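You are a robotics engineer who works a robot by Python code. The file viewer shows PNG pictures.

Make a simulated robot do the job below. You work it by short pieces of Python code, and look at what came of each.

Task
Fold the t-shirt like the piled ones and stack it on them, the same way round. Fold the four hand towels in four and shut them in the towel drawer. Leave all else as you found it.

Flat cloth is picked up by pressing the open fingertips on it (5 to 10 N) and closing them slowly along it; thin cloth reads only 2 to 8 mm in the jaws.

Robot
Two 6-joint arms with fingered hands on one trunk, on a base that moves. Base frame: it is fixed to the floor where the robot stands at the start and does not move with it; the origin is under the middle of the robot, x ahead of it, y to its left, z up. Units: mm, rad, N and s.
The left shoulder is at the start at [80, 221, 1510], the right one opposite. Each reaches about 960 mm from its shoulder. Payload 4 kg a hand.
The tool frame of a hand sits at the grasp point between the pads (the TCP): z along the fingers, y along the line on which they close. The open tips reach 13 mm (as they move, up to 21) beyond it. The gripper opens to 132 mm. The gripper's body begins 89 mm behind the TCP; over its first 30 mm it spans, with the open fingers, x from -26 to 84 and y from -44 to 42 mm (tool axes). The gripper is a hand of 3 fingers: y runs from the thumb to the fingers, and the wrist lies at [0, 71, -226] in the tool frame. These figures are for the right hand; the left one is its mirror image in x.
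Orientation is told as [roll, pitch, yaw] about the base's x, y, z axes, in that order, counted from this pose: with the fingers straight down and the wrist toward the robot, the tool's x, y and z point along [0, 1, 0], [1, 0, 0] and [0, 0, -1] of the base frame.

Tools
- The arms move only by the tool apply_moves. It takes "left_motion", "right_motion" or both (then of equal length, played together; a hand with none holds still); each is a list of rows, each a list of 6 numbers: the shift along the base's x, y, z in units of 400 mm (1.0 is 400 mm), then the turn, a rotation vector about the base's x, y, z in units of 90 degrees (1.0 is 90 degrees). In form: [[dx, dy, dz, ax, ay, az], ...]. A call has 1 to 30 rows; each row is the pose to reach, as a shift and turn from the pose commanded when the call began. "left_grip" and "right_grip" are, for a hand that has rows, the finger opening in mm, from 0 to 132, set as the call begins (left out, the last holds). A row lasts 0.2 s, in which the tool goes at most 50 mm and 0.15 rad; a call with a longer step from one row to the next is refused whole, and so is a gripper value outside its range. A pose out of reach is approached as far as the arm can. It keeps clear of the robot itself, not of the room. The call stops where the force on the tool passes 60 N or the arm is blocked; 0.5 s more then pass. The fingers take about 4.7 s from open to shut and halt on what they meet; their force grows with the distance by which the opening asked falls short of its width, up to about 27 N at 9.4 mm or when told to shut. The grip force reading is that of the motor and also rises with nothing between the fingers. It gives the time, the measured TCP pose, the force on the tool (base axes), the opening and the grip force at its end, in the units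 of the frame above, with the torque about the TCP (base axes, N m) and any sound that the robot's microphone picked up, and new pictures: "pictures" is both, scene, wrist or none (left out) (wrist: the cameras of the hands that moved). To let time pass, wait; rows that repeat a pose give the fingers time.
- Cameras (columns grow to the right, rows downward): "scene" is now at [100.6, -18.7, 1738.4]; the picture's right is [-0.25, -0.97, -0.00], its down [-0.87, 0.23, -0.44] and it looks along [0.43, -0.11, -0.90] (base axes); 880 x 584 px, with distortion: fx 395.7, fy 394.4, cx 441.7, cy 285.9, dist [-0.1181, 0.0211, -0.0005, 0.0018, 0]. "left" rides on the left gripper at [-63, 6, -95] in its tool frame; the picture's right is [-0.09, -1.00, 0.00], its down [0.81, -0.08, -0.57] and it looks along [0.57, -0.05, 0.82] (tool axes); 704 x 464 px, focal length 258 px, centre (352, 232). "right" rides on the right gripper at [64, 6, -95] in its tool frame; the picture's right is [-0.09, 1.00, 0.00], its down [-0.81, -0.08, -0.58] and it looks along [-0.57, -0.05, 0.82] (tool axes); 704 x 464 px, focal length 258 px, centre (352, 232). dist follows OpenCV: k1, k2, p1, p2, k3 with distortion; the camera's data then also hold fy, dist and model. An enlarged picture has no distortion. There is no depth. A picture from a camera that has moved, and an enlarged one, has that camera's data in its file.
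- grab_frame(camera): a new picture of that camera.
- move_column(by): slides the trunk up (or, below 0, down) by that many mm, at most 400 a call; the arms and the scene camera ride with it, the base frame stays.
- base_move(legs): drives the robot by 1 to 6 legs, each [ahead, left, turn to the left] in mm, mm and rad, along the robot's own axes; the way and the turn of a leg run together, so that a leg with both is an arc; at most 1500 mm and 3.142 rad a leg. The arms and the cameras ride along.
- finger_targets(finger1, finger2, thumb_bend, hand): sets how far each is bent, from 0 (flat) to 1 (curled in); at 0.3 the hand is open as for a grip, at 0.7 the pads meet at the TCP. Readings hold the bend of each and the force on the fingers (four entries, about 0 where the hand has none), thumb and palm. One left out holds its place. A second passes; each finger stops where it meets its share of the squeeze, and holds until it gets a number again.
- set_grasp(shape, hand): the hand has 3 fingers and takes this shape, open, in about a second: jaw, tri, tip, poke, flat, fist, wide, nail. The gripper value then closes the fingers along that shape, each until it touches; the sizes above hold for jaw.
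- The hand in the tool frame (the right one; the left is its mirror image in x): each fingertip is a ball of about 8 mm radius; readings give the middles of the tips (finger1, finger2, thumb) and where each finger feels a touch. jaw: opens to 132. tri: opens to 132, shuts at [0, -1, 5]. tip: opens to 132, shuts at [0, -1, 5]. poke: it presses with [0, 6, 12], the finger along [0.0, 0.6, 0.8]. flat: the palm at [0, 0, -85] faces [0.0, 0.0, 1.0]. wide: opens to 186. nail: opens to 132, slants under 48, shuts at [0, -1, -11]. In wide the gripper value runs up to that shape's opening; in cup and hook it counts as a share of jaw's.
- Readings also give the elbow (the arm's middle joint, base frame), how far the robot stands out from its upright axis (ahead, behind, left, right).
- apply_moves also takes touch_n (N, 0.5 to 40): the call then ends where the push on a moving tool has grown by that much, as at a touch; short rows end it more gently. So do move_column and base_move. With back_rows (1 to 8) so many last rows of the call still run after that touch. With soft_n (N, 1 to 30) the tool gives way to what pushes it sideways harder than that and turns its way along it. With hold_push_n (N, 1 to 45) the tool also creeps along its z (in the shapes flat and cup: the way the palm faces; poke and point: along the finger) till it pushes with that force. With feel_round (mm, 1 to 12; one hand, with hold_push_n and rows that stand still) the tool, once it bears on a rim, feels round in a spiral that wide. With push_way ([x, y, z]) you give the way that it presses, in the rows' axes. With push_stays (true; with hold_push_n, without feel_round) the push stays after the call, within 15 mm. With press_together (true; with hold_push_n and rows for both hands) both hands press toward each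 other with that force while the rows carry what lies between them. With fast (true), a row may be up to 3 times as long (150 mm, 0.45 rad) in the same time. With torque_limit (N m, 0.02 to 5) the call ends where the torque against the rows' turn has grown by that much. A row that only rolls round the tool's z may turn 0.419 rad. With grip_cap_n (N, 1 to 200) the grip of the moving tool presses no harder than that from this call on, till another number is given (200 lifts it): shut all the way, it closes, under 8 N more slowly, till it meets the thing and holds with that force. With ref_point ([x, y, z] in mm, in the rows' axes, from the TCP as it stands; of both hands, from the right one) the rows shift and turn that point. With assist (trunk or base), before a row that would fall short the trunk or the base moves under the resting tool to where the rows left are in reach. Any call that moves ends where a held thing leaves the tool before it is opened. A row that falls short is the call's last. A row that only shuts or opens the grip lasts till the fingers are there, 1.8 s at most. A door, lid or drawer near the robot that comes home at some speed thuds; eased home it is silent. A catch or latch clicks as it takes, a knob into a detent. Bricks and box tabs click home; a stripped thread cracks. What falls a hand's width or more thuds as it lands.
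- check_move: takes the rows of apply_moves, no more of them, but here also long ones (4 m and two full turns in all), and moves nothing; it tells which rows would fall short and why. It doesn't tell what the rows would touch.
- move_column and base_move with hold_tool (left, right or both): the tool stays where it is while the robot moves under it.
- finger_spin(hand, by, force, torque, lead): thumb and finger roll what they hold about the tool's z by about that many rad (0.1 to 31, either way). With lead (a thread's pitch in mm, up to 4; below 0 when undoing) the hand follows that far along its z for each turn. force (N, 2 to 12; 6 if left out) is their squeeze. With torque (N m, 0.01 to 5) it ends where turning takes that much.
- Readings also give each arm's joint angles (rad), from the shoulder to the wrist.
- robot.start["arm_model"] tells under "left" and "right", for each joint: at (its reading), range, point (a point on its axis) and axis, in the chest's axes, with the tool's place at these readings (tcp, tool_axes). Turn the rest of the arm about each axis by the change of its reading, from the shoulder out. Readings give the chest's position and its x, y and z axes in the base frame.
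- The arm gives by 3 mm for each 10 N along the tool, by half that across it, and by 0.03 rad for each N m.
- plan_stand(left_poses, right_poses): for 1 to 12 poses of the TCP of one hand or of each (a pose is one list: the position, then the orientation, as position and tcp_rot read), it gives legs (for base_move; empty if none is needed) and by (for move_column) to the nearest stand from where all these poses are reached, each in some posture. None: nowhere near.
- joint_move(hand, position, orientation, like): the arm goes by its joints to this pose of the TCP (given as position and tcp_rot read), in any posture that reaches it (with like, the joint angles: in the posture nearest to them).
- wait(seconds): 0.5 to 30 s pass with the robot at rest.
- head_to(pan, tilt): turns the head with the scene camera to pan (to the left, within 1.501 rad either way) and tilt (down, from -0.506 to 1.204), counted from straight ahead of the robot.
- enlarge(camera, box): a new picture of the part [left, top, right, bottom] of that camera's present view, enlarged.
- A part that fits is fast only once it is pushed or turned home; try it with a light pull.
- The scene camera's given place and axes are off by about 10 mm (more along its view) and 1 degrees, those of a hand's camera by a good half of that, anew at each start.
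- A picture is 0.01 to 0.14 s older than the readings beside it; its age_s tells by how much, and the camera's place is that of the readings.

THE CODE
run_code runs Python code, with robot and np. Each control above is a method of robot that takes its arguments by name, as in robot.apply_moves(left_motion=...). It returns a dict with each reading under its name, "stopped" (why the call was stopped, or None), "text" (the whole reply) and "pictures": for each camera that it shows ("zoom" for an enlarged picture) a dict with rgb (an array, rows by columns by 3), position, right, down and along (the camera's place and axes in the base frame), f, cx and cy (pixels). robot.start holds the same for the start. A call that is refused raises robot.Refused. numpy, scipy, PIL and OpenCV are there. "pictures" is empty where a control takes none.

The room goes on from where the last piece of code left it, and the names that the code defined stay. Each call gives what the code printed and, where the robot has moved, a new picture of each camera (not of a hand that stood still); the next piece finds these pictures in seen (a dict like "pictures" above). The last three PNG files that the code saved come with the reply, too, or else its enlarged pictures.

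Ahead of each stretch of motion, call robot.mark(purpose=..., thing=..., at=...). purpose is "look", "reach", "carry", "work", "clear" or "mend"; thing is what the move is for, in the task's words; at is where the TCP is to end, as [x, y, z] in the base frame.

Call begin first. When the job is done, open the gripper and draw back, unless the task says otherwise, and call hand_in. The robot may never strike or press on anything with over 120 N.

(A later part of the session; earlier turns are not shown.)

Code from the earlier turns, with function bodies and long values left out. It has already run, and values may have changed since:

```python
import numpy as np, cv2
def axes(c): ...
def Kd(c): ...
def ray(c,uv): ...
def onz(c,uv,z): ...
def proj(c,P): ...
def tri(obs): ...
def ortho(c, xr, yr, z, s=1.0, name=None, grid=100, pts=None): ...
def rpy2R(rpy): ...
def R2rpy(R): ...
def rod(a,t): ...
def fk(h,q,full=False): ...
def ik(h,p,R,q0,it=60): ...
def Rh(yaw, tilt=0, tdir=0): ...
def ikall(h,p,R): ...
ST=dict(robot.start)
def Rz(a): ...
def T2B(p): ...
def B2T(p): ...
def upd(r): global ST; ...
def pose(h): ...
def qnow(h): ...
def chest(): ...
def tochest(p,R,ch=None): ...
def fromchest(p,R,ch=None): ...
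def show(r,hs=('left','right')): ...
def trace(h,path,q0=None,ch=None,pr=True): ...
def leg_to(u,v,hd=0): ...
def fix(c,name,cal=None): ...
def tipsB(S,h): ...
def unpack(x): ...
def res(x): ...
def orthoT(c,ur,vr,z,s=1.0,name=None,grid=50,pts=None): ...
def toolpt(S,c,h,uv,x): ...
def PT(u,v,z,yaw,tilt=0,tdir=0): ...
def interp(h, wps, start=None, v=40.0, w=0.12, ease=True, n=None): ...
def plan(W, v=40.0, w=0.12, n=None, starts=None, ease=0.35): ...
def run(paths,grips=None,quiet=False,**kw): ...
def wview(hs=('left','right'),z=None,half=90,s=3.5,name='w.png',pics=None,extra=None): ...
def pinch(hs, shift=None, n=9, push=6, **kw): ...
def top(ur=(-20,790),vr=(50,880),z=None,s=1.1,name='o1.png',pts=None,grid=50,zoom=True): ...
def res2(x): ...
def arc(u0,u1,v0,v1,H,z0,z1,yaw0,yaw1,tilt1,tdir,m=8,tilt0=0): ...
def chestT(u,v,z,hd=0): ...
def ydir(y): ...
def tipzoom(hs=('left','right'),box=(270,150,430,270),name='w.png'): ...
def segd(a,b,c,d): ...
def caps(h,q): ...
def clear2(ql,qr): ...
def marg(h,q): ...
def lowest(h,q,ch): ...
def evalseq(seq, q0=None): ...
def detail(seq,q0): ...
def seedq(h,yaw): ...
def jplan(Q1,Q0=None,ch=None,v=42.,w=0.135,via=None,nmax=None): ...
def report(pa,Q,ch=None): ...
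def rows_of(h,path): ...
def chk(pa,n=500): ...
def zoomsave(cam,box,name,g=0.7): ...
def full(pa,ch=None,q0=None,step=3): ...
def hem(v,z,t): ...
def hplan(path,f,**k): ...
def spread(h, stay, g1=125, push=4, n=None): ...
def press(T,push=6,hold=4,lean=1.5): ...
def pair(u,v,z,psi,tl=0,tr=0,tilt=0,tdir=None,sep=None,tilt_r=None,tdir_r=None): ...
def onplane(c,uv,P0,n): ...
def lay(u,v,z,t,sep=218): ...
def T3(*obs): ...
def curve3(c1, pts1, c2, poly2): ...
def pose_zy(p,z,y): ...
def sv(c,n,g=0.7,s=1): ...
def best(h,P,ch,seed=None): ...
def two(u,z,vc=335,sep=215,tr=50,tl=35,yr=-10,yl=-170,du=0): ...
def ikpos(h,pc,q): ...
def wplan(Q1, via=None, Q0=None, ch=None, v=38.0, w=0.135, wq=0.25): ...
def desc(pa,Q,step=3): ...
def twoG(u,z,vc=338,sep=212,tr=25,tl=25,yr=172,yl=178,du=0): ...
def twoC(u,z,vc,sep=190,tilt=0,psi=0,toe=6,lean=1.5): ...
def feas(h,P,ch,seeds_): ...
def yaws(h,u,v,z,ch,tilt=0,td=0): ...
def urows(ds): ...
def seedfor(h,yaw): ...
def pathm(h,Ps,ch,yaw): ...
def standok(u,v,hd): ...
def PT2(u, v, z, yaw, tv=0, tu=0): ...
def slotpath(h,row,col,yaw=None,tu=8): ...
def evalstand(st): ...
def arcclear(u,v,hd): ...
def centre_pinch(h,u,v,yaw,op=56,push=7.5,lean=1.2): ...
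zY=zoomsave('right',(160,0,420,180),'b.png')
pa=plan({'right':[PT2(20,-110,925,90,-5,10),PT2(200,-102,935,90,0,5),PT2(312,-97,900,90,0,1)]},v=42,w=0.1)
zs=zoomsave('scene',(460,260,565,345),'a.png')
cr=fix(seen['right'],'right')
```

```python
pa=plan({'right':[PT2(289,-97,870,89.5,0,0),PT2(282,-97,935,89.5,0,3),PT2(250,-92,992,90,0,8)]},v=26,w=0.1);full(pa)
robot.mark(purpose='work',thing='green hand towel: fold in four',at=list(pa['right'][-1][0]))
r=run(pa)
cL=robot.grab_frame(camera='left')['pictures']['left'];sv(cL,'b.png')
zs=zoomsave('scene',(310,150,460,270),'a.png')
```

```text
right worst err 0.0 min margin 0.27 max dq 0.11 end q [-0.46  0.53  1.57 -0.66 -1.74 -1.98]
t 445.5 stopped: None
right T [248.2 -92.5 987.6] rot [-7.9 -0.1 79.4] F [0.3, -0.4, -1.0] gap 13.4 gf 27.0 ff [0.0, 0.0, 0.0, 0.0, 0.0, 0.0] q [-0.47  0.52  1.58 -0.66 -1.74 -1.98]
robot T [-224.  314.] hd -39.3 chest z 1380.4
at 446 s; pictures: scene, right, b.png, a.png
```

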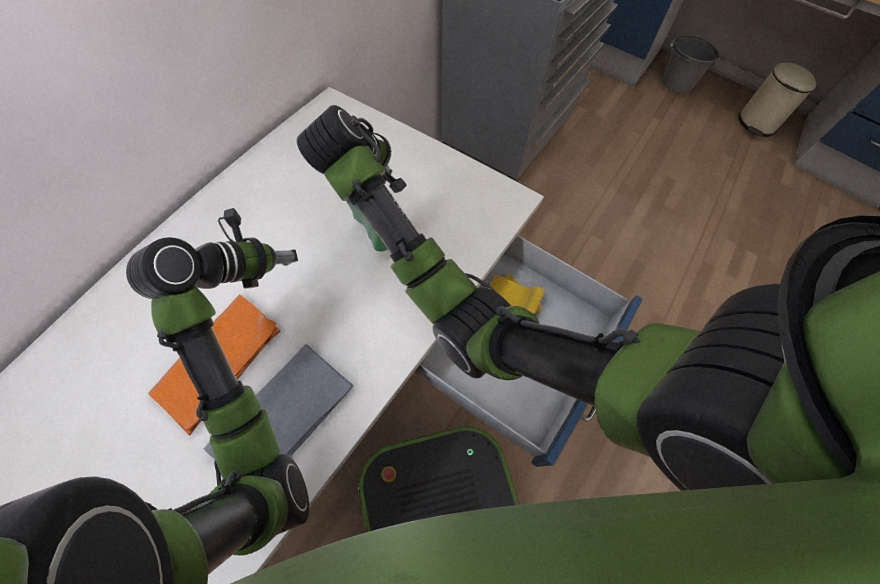

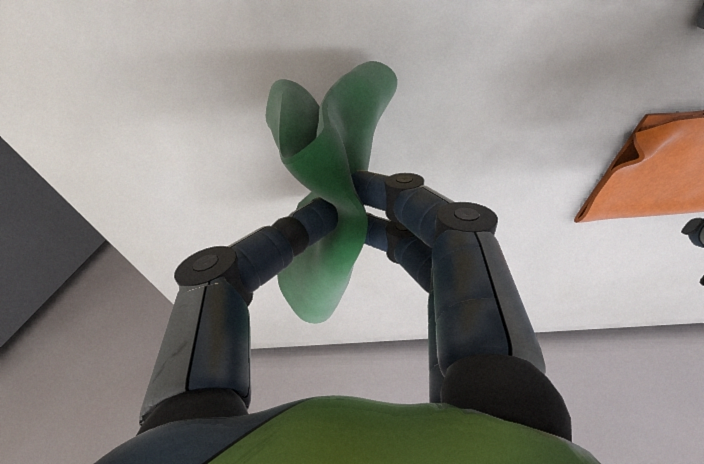

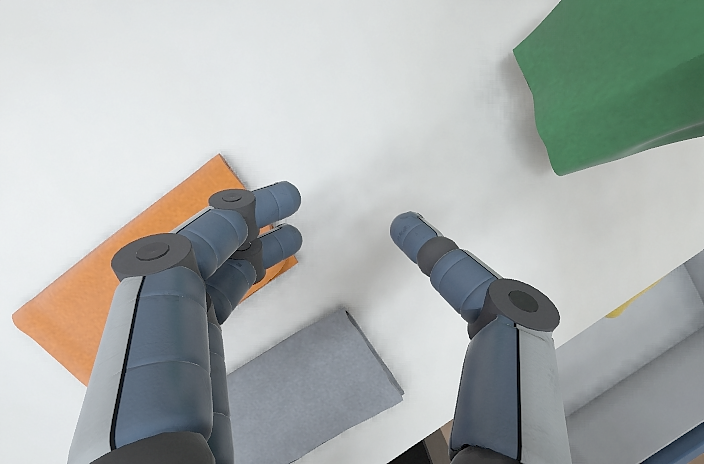

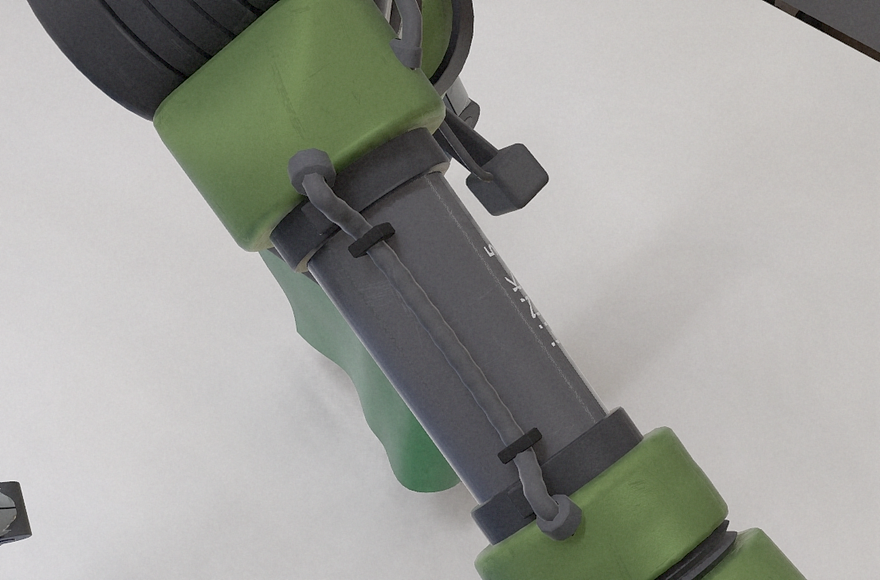

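```python
cr=fix(seen['right'],'right');cl=fix(cL,'left')
print([B2T(onz(cr,np.array(p,float),850))[0].round().tolist() for p in [(385,68),(280,85)]],[B2T(onz(cl,np.array(p,float),850))[0].round().tolist() for p in [(513,50),(556,174)]])
def evalp(h,pa):
    Q,w,mm,dq=trace(h,pa[h]);o='left' if h=='right' else 'right'
    cl_=np.array([clear2(*((qnow(o),q) if h=='right' else (q,qnow(o)))) for q in Q])
    print('marg',[round(marg(h,q),2) for q in Q[::2]]);print('arm',cl_[::2,0].round(),'trunk',cl_[::2,1].round(),'low',[round(lowest(h,q,chest())) for q in Q[::2]])
    return Q
W=[PT2(60,20,995,90,12,14),PT2(-110,90,945,90,28,12),PT2(-122,95,868,90,35,10),PT2(-118,25,838,90,42,6),PT2(-105,-5,790,90,40,4),PT2(-98,-38,745,90,34,3)]
pa=plan({'right':W},v=30,w=0.1);Q=evalp('right',pa);print(len(Q),chk(pa))
```

```text
[[217.0, -61.0, 850.0], [221.0, -144.0, 850.0]] [[336.0, -89.0, 850.0], [210.0, -67.0, 850.0]]
right worst err 30.3 min margin 0.0 max dq 0.15 end q [ 0.12 -0.26  1.83 -0.04 -1.46 -2.36]
marg [np.float64(0.24), np.float64(0.17), np.float64(0.11), np.float64(0.05), np.float64(0.01), np.float64(0.0), np.float64(0.0), np.float64(0.0), np.float64(0.02), np.float64(0.19), np.float64(0.29), np.float64(0.33), np.float64(0.44), np.float64(0.54)]
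arm [125. 128. 137. 149. 170. 203. 249. 265. 271. 290. 338. 337. 338. 338.] trunk [ 50.  50.  50.  48.  26.  12.   3.  -1.  -7. -16. -42. -38. -31. -25.] low [1011, 994, 977, 963, 953, 949, 957, 979, 993, 963, 938, 905, 873, 850]
right hand would fall short: row 11, 12, 13, 14, 15, 16, 17 (row 11: joint 5 at its end (1 is at the shoulder); short by 22.0 mm and 0.035 rad; another posture of the arm reaches the last pose; with assist the robot looks for a place from which the rows are in reach)
right fingertips at the last pose, as now bent (base frame): [[484.0, -5.0, 746.0], [507.0, -12.0, 747.0], [492.0, -27.0, 738.0]]
27 False
at 448 s; pictures: scene
```

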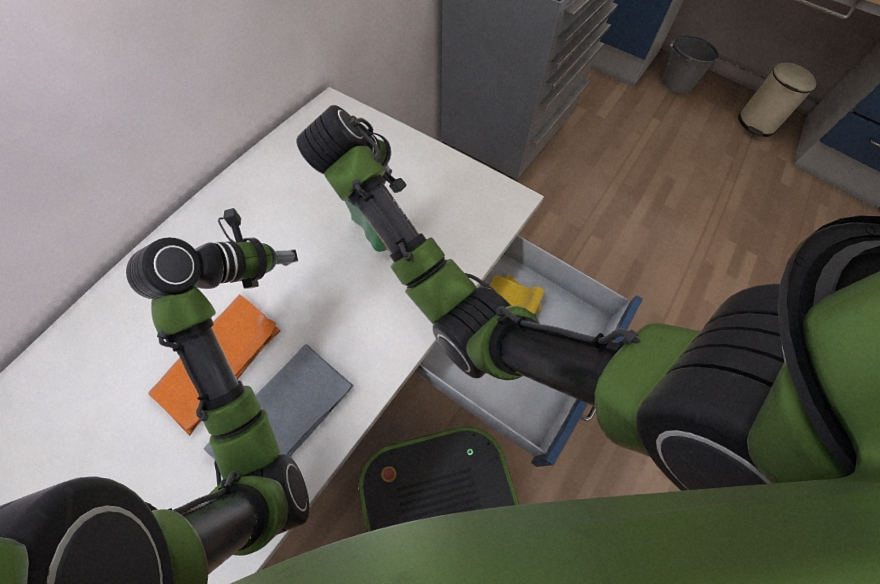

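```python
def evalp(h,pa,ch=None,q0=None):
    ch=ch or chest()
    Q,w,mm,dq=trace(h,pa[h],q0,ch);o='left' if h=='right' else 'right'
    cl_=np.array([clear2(*((qnow(o),q) if h=='right' else (q,qnow(o)))) for q in Q])
    print('marg',[round(float(marg(h,q)),2) for q in Q[::2]]);print('arm',cl_[::2,0].round(),'trunk',cl_[::2,1].round(),'low',[round(lowest(h,q,ch)) for q in Q[::2]])
    return Q
ch=chest();p,R=pose('right')
for dz in (70,110):
    ch2=(ch[0]+[0,0,dz],ch[1])
    W=[PT2(70,10,1010,90,12,20),PT2(-95,75,955,90,26,22),PT2(-125,85,872,90,35,16),PT2(-120,25,838,90,42,9),PT2(-105,-5,790,90,40,5),PT2(-98,-38,745,90,34,3),PT2(-95,-75,703,90,26,3)]
    pa=plan({'right':W},v=30,w=0.1,starts={'right':(p+[0,0,dz],R)});Q=evalp('right',pa,ch2)
```

```text
right worst err 0.1 min margin 0.08 max dq 0.13 end q [ 0.12 -0.18  1.44 -0.15 -1.06 -2.3 ]
marg [0.26, 0.23, 0.22, 0.23, 0.28, 0.2, 0.1, 0.08, 0.19, 0.37, 0.53, 0.58, 0.64, 0.67, 0.7]
arm [124. 125. 137. 155. 181. 220. 266. 280. 297. 323. 336. 337. 338. 338. 338.] trunk [ 50.  50.  50.  33.  12.   5.  -0.  -6. -17. -27. -51. -37. -24. -14.  -7.] low [1079, 1058, 1040, 1025, 1019, 1024, 1044, 1066, 1021, 964, 934, 896, 864, 838, 817]
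right worst err 0.1 min margin 0.19 max dq 0.14 end q [ 0.12 -0.12  1.26 -0.17 -0.94 -2.28]
marg [0.27, 0.26, 0.27, 0.3, 0.37, 0.33, 0.23, 0.19, 0.24, 0.43, 0.6, 0.61, 0.63, 0.66, 0.7]
arm [122. 119. 127. 148. 180. 216. 263. 286. 301. 329. 337. 337. 338. 338. 338.] trunk [ 50.  50.  50.  33.  13.   6.   2.  -3. -11. -21. -44. -41. -23.  -9.   1.] low [1119, 1098, 1079, 1065, 1059, 1063, 1079, 1076, 1044, 982, 947, 914, 877, 849, 827]
at 448 s; pictures: none, as the robot has not moved
```

```python
robot.mark(purpose='carry',thing='green hand towel into the drawer',at=list(T2B([-95,-75,703])))
r=upd(robot.move_column(by=85))
W=[PT2(70,10,1010,90,12,20),PT2(-95,75,955,90,26,22),PT2(-127,85,872,90,35,16),PT2(-120,25,838,90,42,9),PT2(-105,-5,790,90,40,5)]
pa=plan({'right':W},v=34,w=0.1);Q=evalp('right',pa);ok=chk(pa)
if ok:
    r=run(pa)
    zs=zoomsave('scene',(400,250,600,410),'a.png')
```

```text
right worst err 0.1 min margin 0.12 max dq 0.13 end q [ 0.13 -0.28  1.71  0.06 -1.37 -2.37]
marg [0.26, 0.24, 0.24, 0.28, 0.27, 0.16, 0.12, 0.22, 0.42, 0.57, 0.6]
arm [123. 124. 141. 168. 207. 261. 282. 302. 330. 336. 337.] trunk [ 50.  50.  49.  19.   7.   1.  -5. -16. -28. -51. -39.] low [1092, 1068, 1047, 1035, 1036, 1055, 1069, 1023, 964, 934, 902]
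t 454.4 stopped: None
right T [-105.1   -5.7  791.6] rot [ -6.2 -39.8  81.6] F [-0.1, -1.2, 0.0] gap 13.0 gf 26.7 ff [0.0, 0.0, 0.0, 0.1, 0.0, 0.0] q [ 0.13 -0.29  1.72  0.06 -1.37 -2.37]
robot T [-224.  314.] hd -39.4 chest z 1464.9
at 454 s; pictures: scene, right, left, a.png
```

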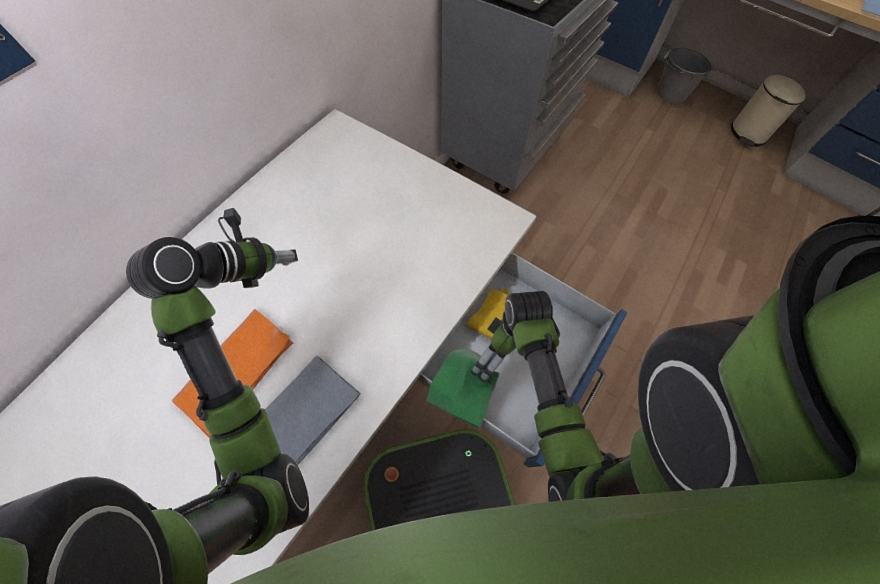

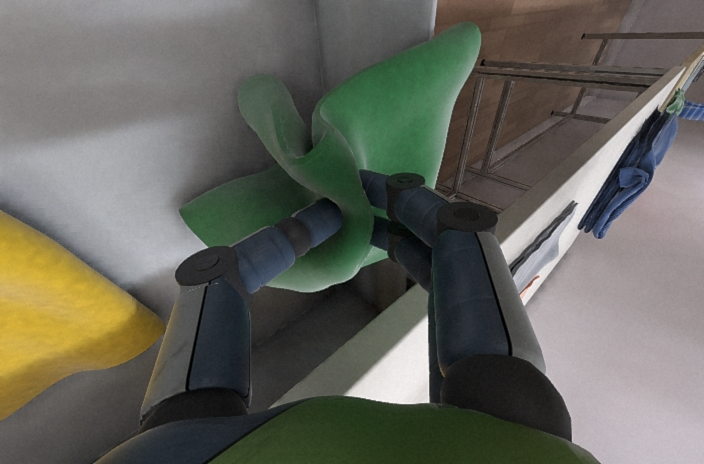

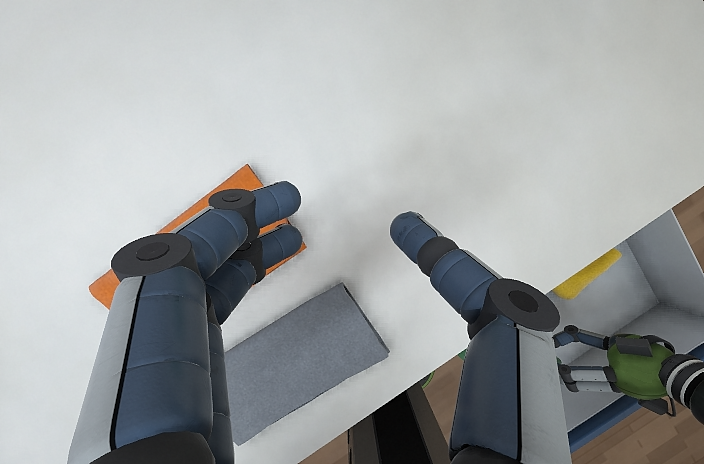

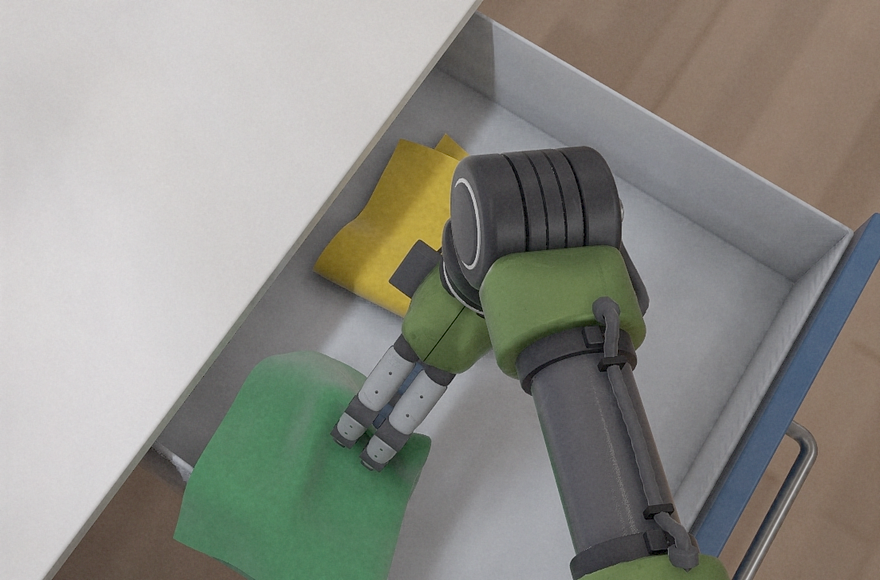

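```python
cr=fix(seen['right'],'right')
for px in [(255,78),(180,210),(265,172),(475,25),(310,290)]:
    print(px,[B2T(onz(cr,np.array(px,float),z))[0].round().tolist() for z in (665,690,720,770)])
print([B2T(onz(zs,np.array((425,437.)),z))[0].round().tolist() for z in (665,690,720,770)])
zr=zoomsave('right',(140,0,500,320),'b.png')
```

```text
(255, 78) [[-148.0, 18.0, 665.0], [-152.0, 8.0, 690.0], [-156.0, -4.0, 720.0], [-164.0, -24.0, 770.0]]
(180, 210) [[-76.0, -64.0, 665.0], [-88.0, -64.0, 690.0], [-103.0, -64.0, 720.0], [-128.0, -64.0, 770.0]]
(265, 172) [[-80.0, 5.0, 665.0], [-92.0, -3.0, 690.0], [-107.0, -13.0, 720.0], [-131.0, -30.0, 770.0]]
(475, 25) [[-160.0, 301.0, 665.0], [-163.0, 257.0, 690.0], [-165.0, 203.0, 720.0], [-170.0, 114.0, 770.0]]
(310, 290) [[92.0, 18.0, 665.0], [59.0, 8.0, 690.0], [19.0, -4.0, 720.0], [-46.0, -24.0, 770.0]]
[[-133.0, -63.0, 665.0], [-134.0, -55.0, 690.0], [-135.0, -47.0, 720.0], [-136.0, -32.0, 770.0]]
at 456 s; pictures: b.png
```

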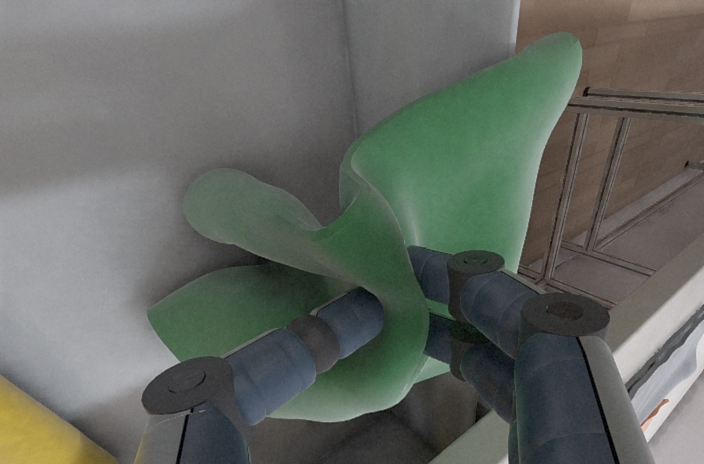

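```python
W=[PT2(-112,5,850,90,32,8),PT2(-105,15,930,90,20,15),PT2(-40,25,1000,90,12,18),PT2(110,70,1005,90,15,14)]
pa=plan({'right':W},v=36,w=0.1);Q=evalp('right',pa);ok=chk(pa)
if ok:
    robot.mark(purpose='mend',thing='green hand towel: lift out to straighten its lower leaf',at=list(pa['right'][-1][0]))
    r=run(pa)
    cL=robot.grab_frame(camera='left')['pictures']['left'];sv(cL,'b.png')
    zs=zoomsave('scene',(450,260,570,360),'a.png')
```

```text
right worst err 0.0 min margin 0.1 max dq 0.12 end q [-0.64  0.03  2.09 -0.44 -1.84 -1.71]
marg [0.62, 0.49, 0.26, 0.11, 0.14, 0.24, 0.18]
arm [337. 338. 338. 312. 258. 201. 146.] trunk [-38. -39. -26.  -8.   3.   9.  13.] low [912, 969, 1031, 1067, 1047, 1035, 1034]
t 459.8 stopped: None
right T [ 110.5   70.5 1005.1] rot [-14.4 -14.9  81.4] F [-0.1, 0.0, -0.5] gap 12.8 gf 26.8 ff [0.0, 0.1, 0.0, 0.0, 0.1, 0.0] q [-0.65  0.02  2.09 -0.44 -1.84 -1.71]
robot T [-224.  314.] hd -39.4 chest z 1464.9
at 460 s; pictures: scene, right, b.png, a.png
```

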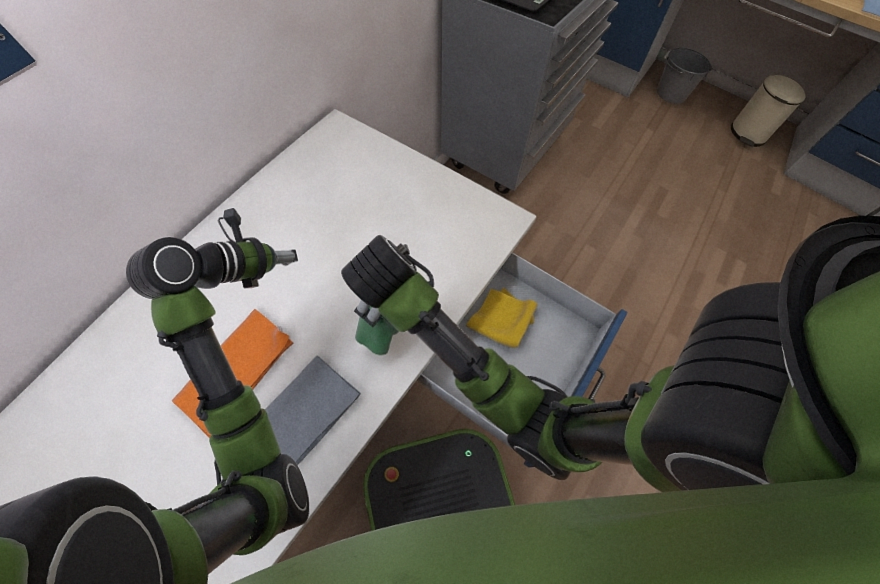

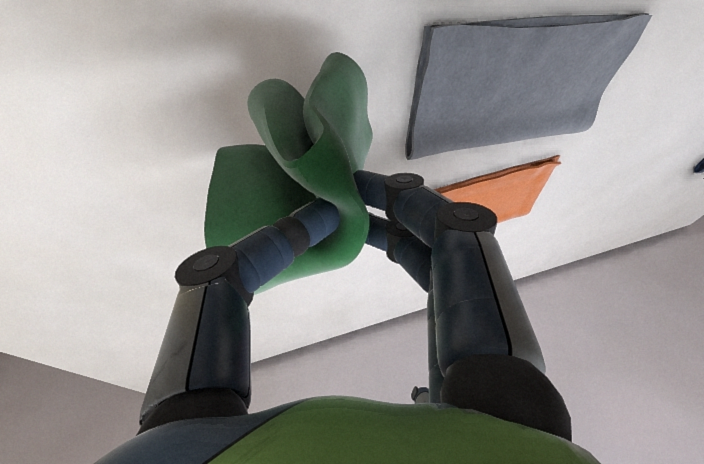

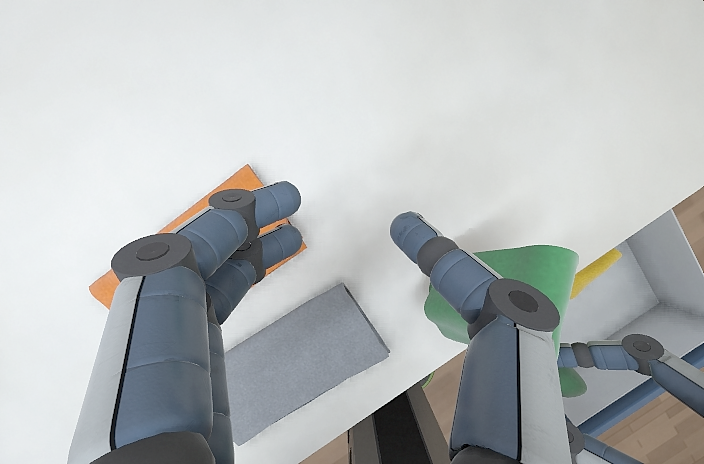

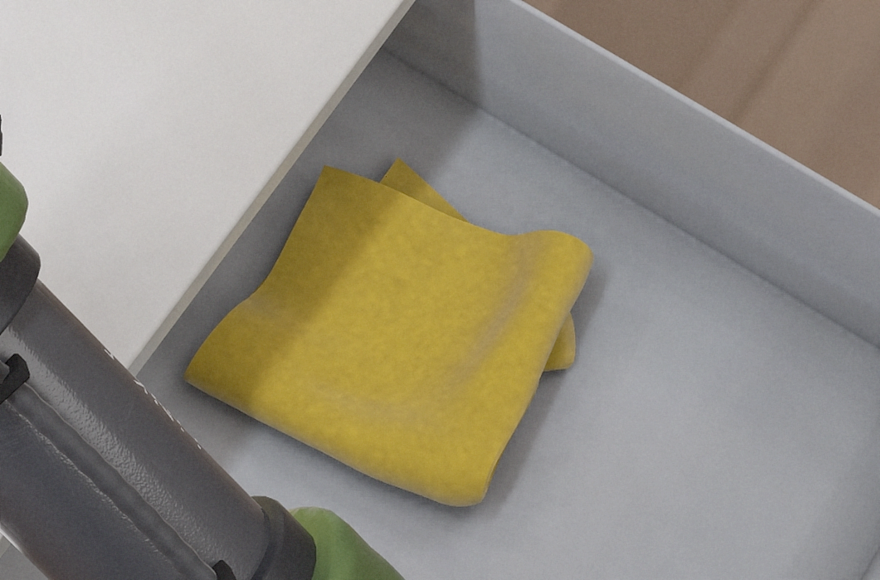

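```python
W=[PT2(125,-80,1005,90,0,10),PT2(130,-250,985,90,-20,6),PT2(130,-255,955,90,-32,3),PT2(130,-185,908,90,-36,2),PT2(130,-110,872,90,-32,1),PT2(130,30,860,90,-29,0)]
pa=plan({'right':W},v=32,w=0.1);Q=evalp('right',pa);ok=chk(pa);print(len(Q))
if ok:
    r=run(pa)
    cL=robot.grab_frame(camera='left')['pictures']['left'];sv(cL,'b.png')
    zs=zoomsave('scene',(340,240,480,360),'a.png')
```

```text
right worst err 0.0 min margin 0.19 max dq 0.13 end q [-0.92  0.21  1.23 -1.17 -1.74 -1.36]
marg [0.19, 0.22, 0.28, 0.35, 0.48, 0.63, 0.74, 0.79, 0.71, 0.62, 0.53, 0.43, 0.34, 0.27]
arm [125. 132. 141. 155. 183. 214. 209. 180. 141. 116.  98.  86.  84.  81.] trunk [20. 26. 35. 47. 50. 50. 50. 50. 50. 42. 33. 25. 18. 12.] low [1037, 1039, 1041, 1044, 1048, 1053, 1046, 1026, 993, 964, 951, 947, 945, 946]
27
t 468.1 stopped: None
right T [129.9  30.1 860. ] rot [-0.3 29.3 79.3] F [-0.1, -0.2, -0.7] gap 12.4 gf 27.1 ff [0.0, 0.0, 0.0, 0.0, 0.1, 0.0] q [-0.93  0.2   1.24 -1.18 -1.74 -1.36]
robot T [-224.  314.] hd -39.4 chest z 1464.9
at 468 s; pictures: scene, right, b.png, a.png
```

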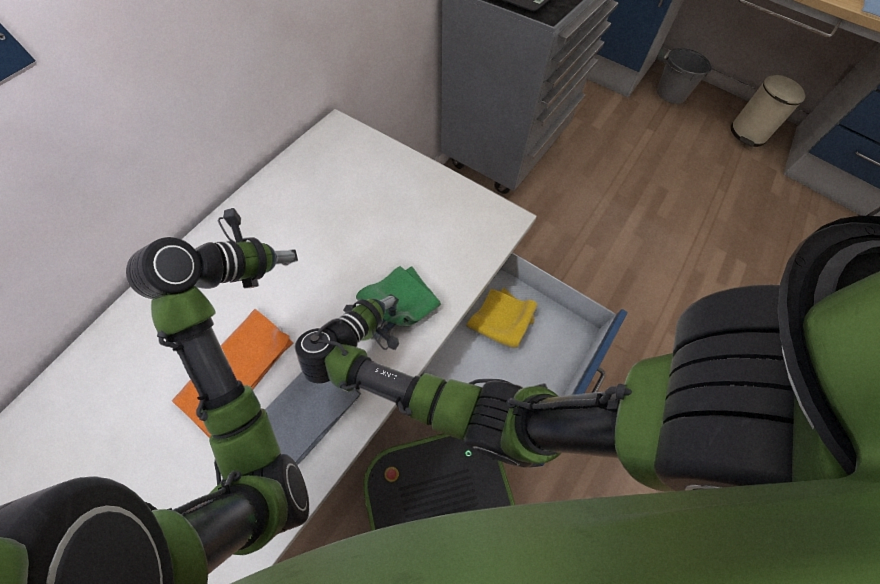

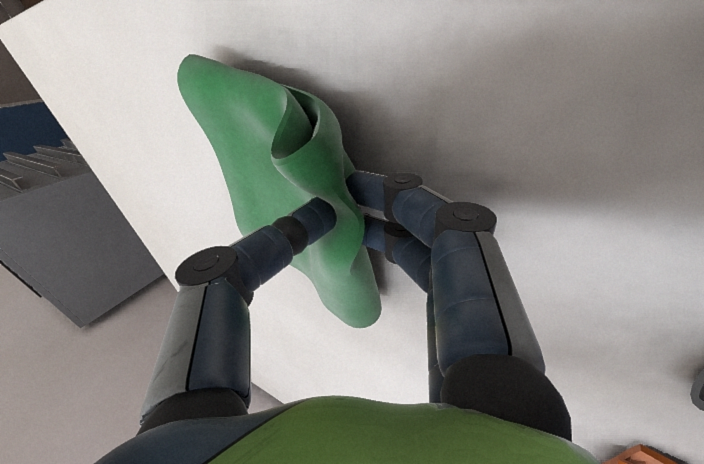

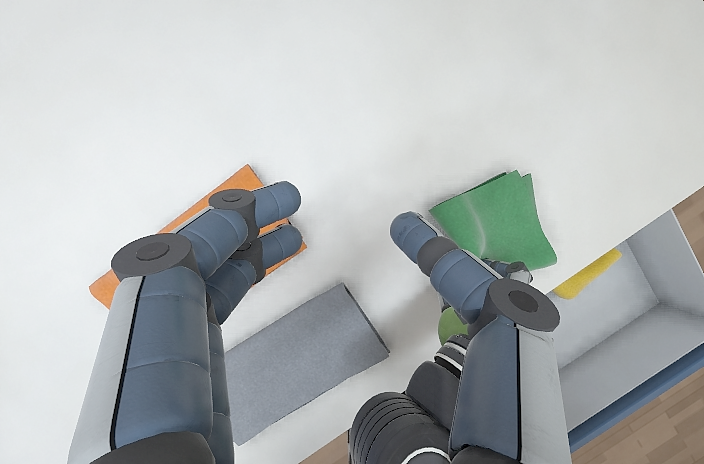

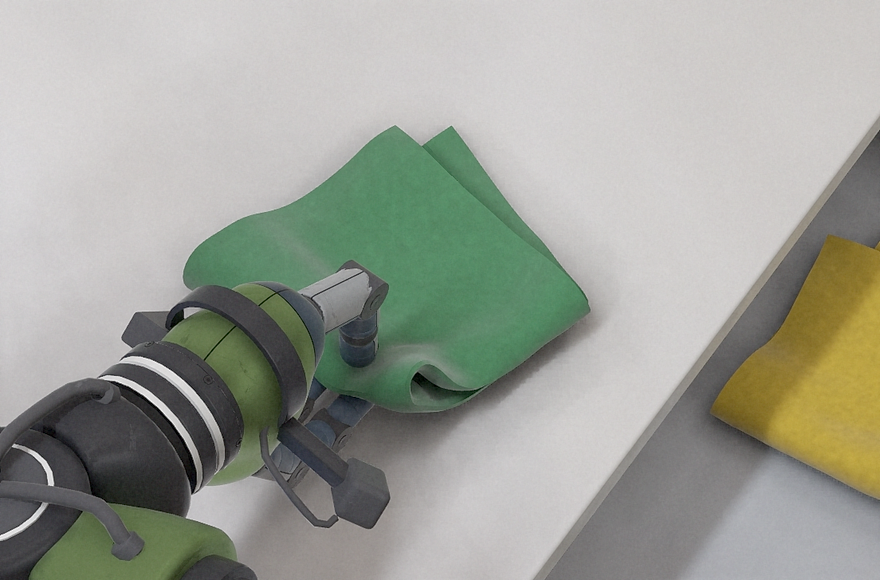

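```python
robot.mark(purpose='clear',thing='green hand towel',at=list(T2B([130,60,930])))
pa=plan({'right':[PT2(130,36,858,90,-29,0)]},n=4)
pb=plan({'right':[PT2(130,72,864,90,-28,0),PT2(128,66,915,90,-20,2),PT2(135,10,945,92,-5,3)]},v=28,starts={'right':pa['right'][-1]})
pa={'right':pa['right']+pb['right']};Q=evalp('right',pa);ok=chk(pa)
if ok:
    r=run(pa,{'right':70})
    cL=robot.grab_frame(camera='left')['pictures']['left'];sv(cL,'b.png')
    orthoT(fix(seen['right'],'right'),(30,280),(-150,110),835,3.0,'o1.png',50,None)
```

```text
right worst err 0.0 min margin 0.18 max dq 0.16 end q [-0.69  0.14  1.73 -0.8  -1.72 -1.77]
marg [0.27, 0.26, 0.22, 0.19, 0.21, 0.28]
arm [80. 78. 58. 37. 49. 57.] trunk [12. 12.  8.  5. 11. 26.] low [945, 944, 946, 983, 1029, 1040]
t 471.7 stopped: None
right T [135.2  10.6 944.2] rot [-2.7  4.8 81.1] F [0.1, -0.2, -0.6] gap 70.0 gf 0.0 ff [0.0, 0.0, 0.1, 0.0, 0.0, 0.1] q [-0.7   0.13  1.74 -0.79 -1.73 -1.77]
robot T [-224.  314.] hd -39.4 chest z 1464.9
at 472 s; pictures: scene, right, b.png, o1.png
```

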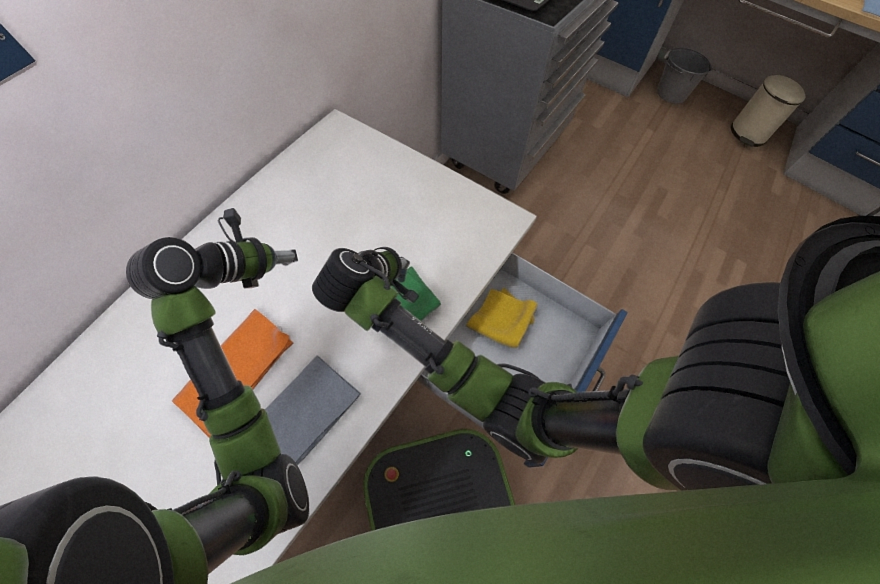

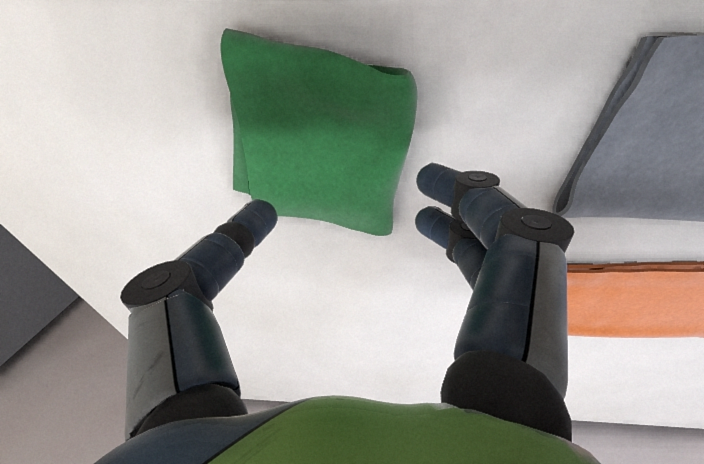

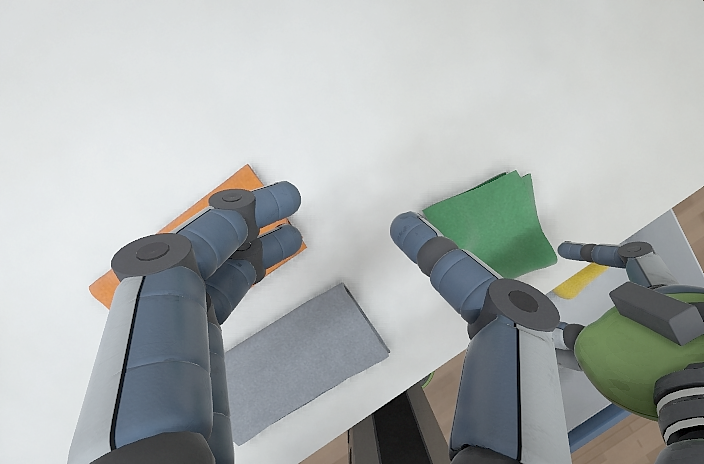

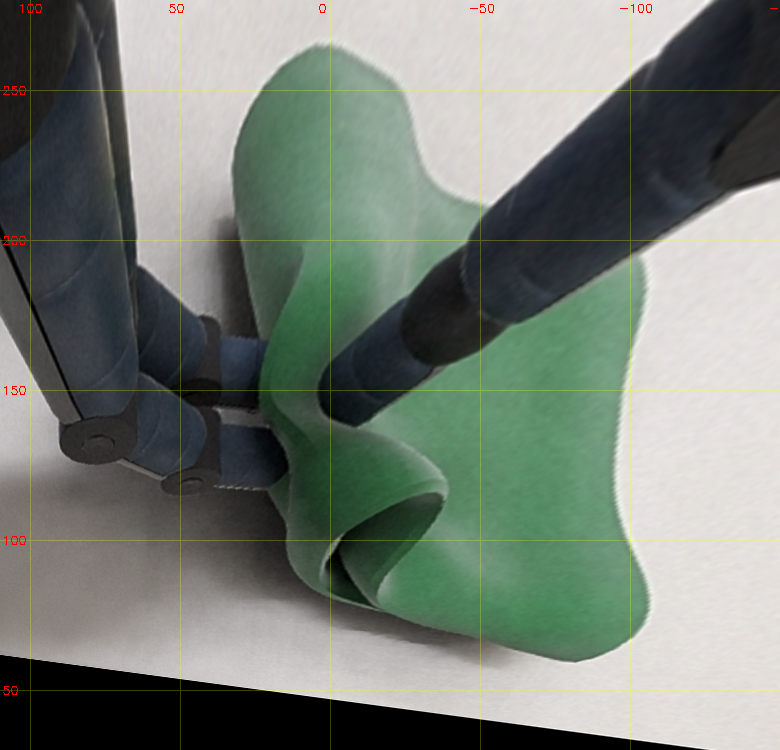

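```python
zr=zoomsave('right',(190,10,450,250),'b.png')
orthoT(fix(seen['right'],'right'),(30,280),(-150,110),838,3.0,'o1.png',50,None)
cl=fix(cL,'left');cr=fix(seen['right'],'right')
print(T3((cr,(233,189)),(cl,(531,174))),T3((cr,(224,30)),(cl,(556,262))),T3((cr,(390,234)),(cl,(424,209))))
```

```text
(array([ 184.4, -120.6,  823.6]), array([0.8, 0.6])) (array([ 61.4, -74.2, 843.4]), array([2.4, 1.2])) (array([235.7,  37.3, 830.5]), array([0.1, 0.1]))
at 472 s; pictures: b.png, o1.png
```

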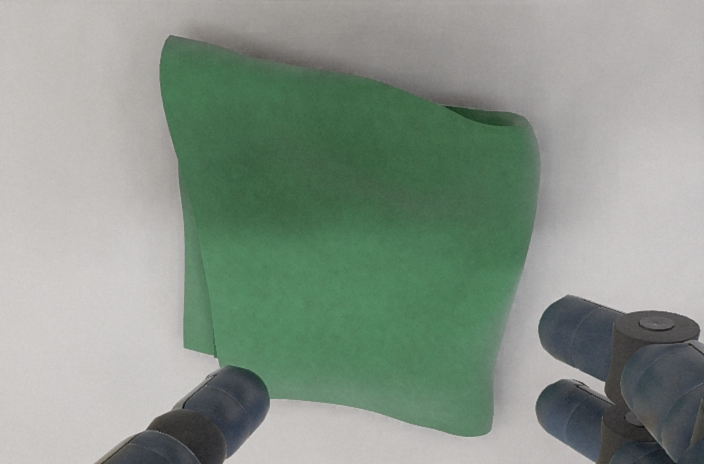

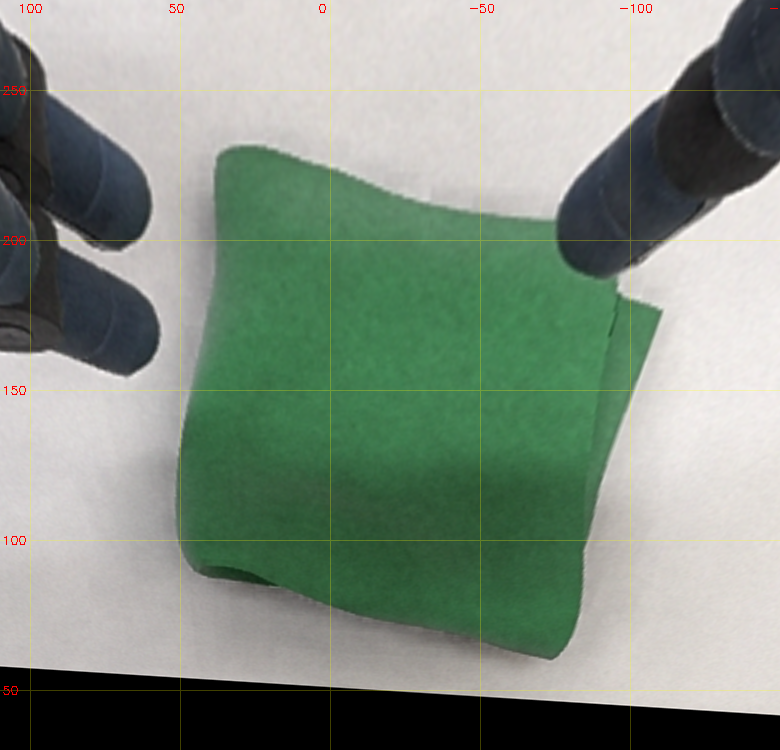

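```python
def pack_pinch(h,u,v,yaw,op=66,push=8,lean=1.2,z0=868):
    pa=plan({h:[PT(u,v,z0,yaw,lean,yaw)]},v=30,w=0.1);full(pa)
    r=run(pa,{h:op},quiet=True)
    r=press({h:(u,v,z0-12,yaw)},push=push,hold=5,lean=lean)
    p,R=pose(h);print('torque tool',(R.T@np.array(ST[h+'_ft_torque'])).round(3))
    return pinch((h,),n=12,push=push)
robot.mark(purpose='reach',thing='green hand towel, folded',at=list(T2B([147,-24,848])))
r=pack_pinch('right',146,-24,80)
zr=zoomsave('right',(150,0,550,340),'b.png')
```

```text
right worst err 0.0 min margin 0.29 max dq 0.09 end q [-0.57  0.23  1.41 -0.68 -1.66 -1.57]
t 474.8 stopped: None
right T [145.7 -23.8 845.5] rot [ 0.  -1.  69.4] F [-0.6, -0.8, 7.7] gap 65.3 gf 0.1 ff [0.1, 0.0, 0.0, 0.1, 0.0, 0.0] q [-0.57  0.23  1.35 -0.68 -1.61 -1.53]
robot T [-224.  314.] hd -39.4 chest z 1464.9
torque tool [-0.021  0.029  0.02 ]
t 480.5 stopped: None
right T [146.7 -23.3 844.2] rot [-0.1 -1.1 69.3] F [-0.3, -0.1, 8.0] gap 22.0 gf 26.8 ff [0.0, 0.0, 0.0, 0.0, 0.1, 0.0] q [-0.57  0.23  1.34 -0.68 -1.61 -1.52]
robot T [-224.  314.] hd -39.4 chest z 1464.9
at 481 s; pictures: scene, right, b.png
```

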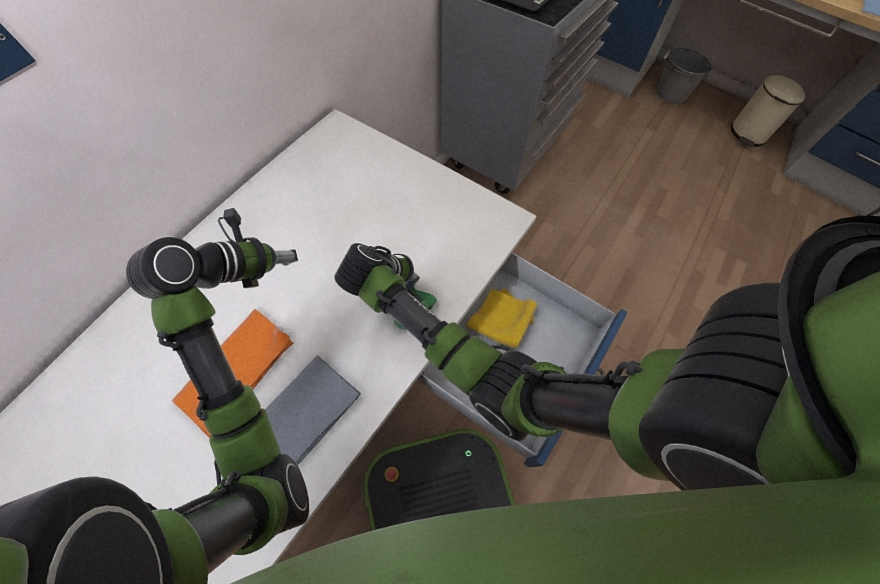

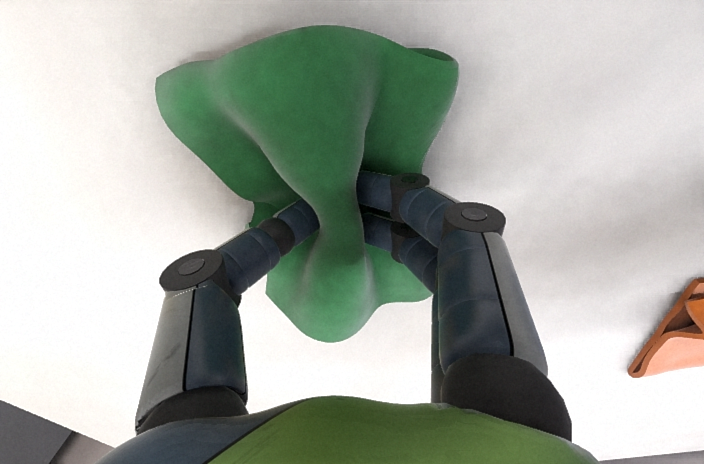

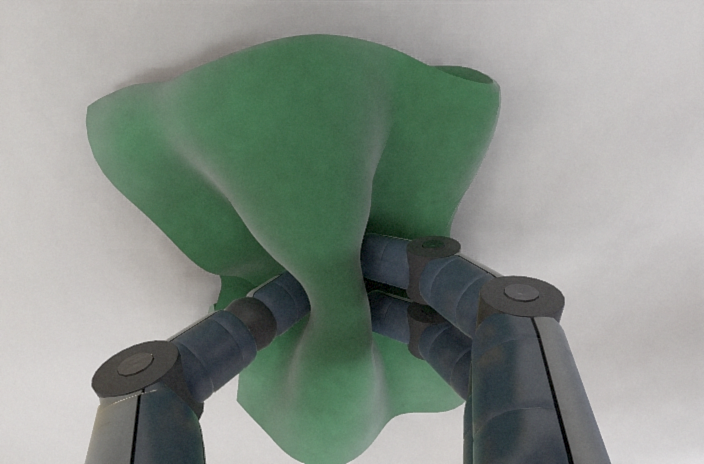

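```python
W=[PT2(146,-23,875,80,0,0),PT2(125,-23,925,82,0,5),PT2(0,-22,935,87,0,12),PT2(-92,-20,905,90,0,12)]
pa=plan({'right':W},v=30,w=0.1);Q=evalp('right',pa);ok=chk(pa)
if ok:
    robot.mark(purpose='carry',thing='green hand towel into the drawer',at=list(T2B([-68,-20,695])))
    r=run(pa)
    cL=robot.grab_frame(camera='left')['pictures']['left'];sv(cL,'b.png')
    zs=zoomsave('scene',(400,250,600,410),'a.png')
```

```text
right worst err 0.0 min margin 0.29 max dq 0.13 end q [-0.41 -0.57  2.24 -0.63 -1.32 -1.72]
marg [0.36, 0.29, 0.3, 0.37, 0.39, 0.33, 0.32]
arm [ 68.  77. 114. 174. 236. 265. 283.] trunk [50. 42. 24. 10.  7.  5.  3.] low [982, 1028, 1033, 1031, 1037, 1038, 1021]
t 483.7 stopped: None
right T [-93.6 -20.8 902.4] rot [-12.1   0.1  79.1] F [0.5, 0.0, -0.6] gap 21.1 gf 27.0 ff [0.0, 0.1, 0.0, 0.0, 0.1, 0.1] q [-0.42 -0.58  2.24 -0.64 -1.31 -1.7 ]
robot T [-224.  314.] hd -39.3 chest z 1464.9
at 484 s; pictures: scene, right, b.png, a.png
```

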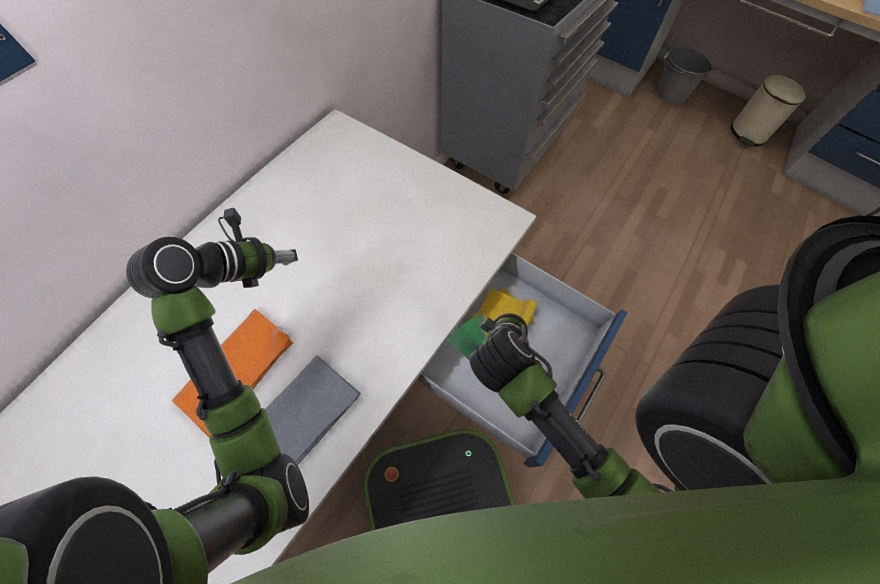

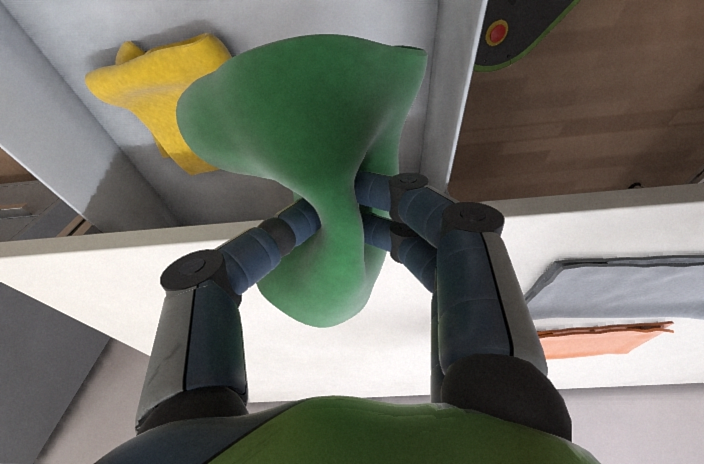

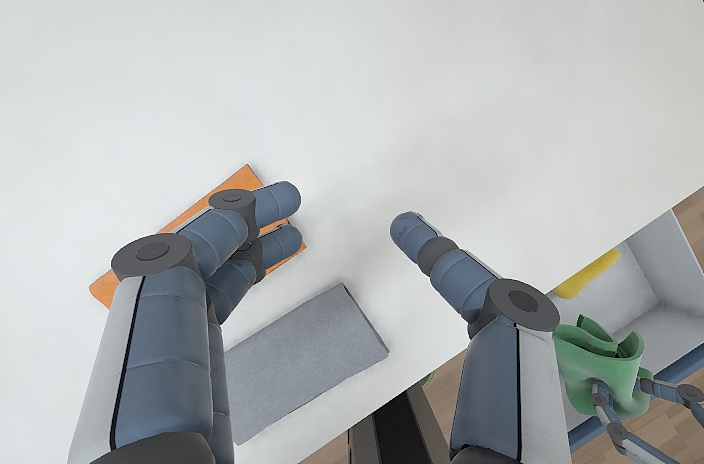

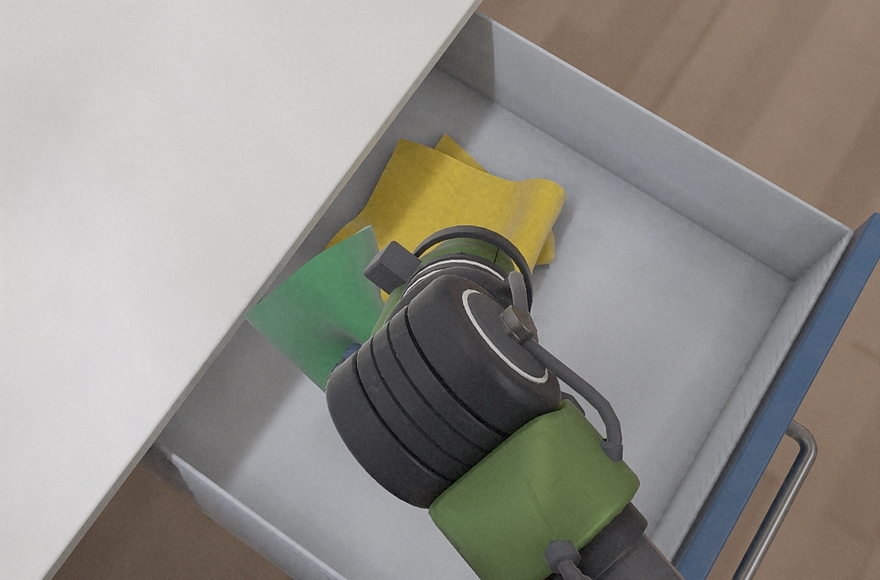

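```python
zl=zoomsave('left',(520,290,704,440),'b.png')
zr=zoomsave('right',(150,0,450,340),'a.png')
```

```text
at 484 s; pictures: b.png, a.png
```

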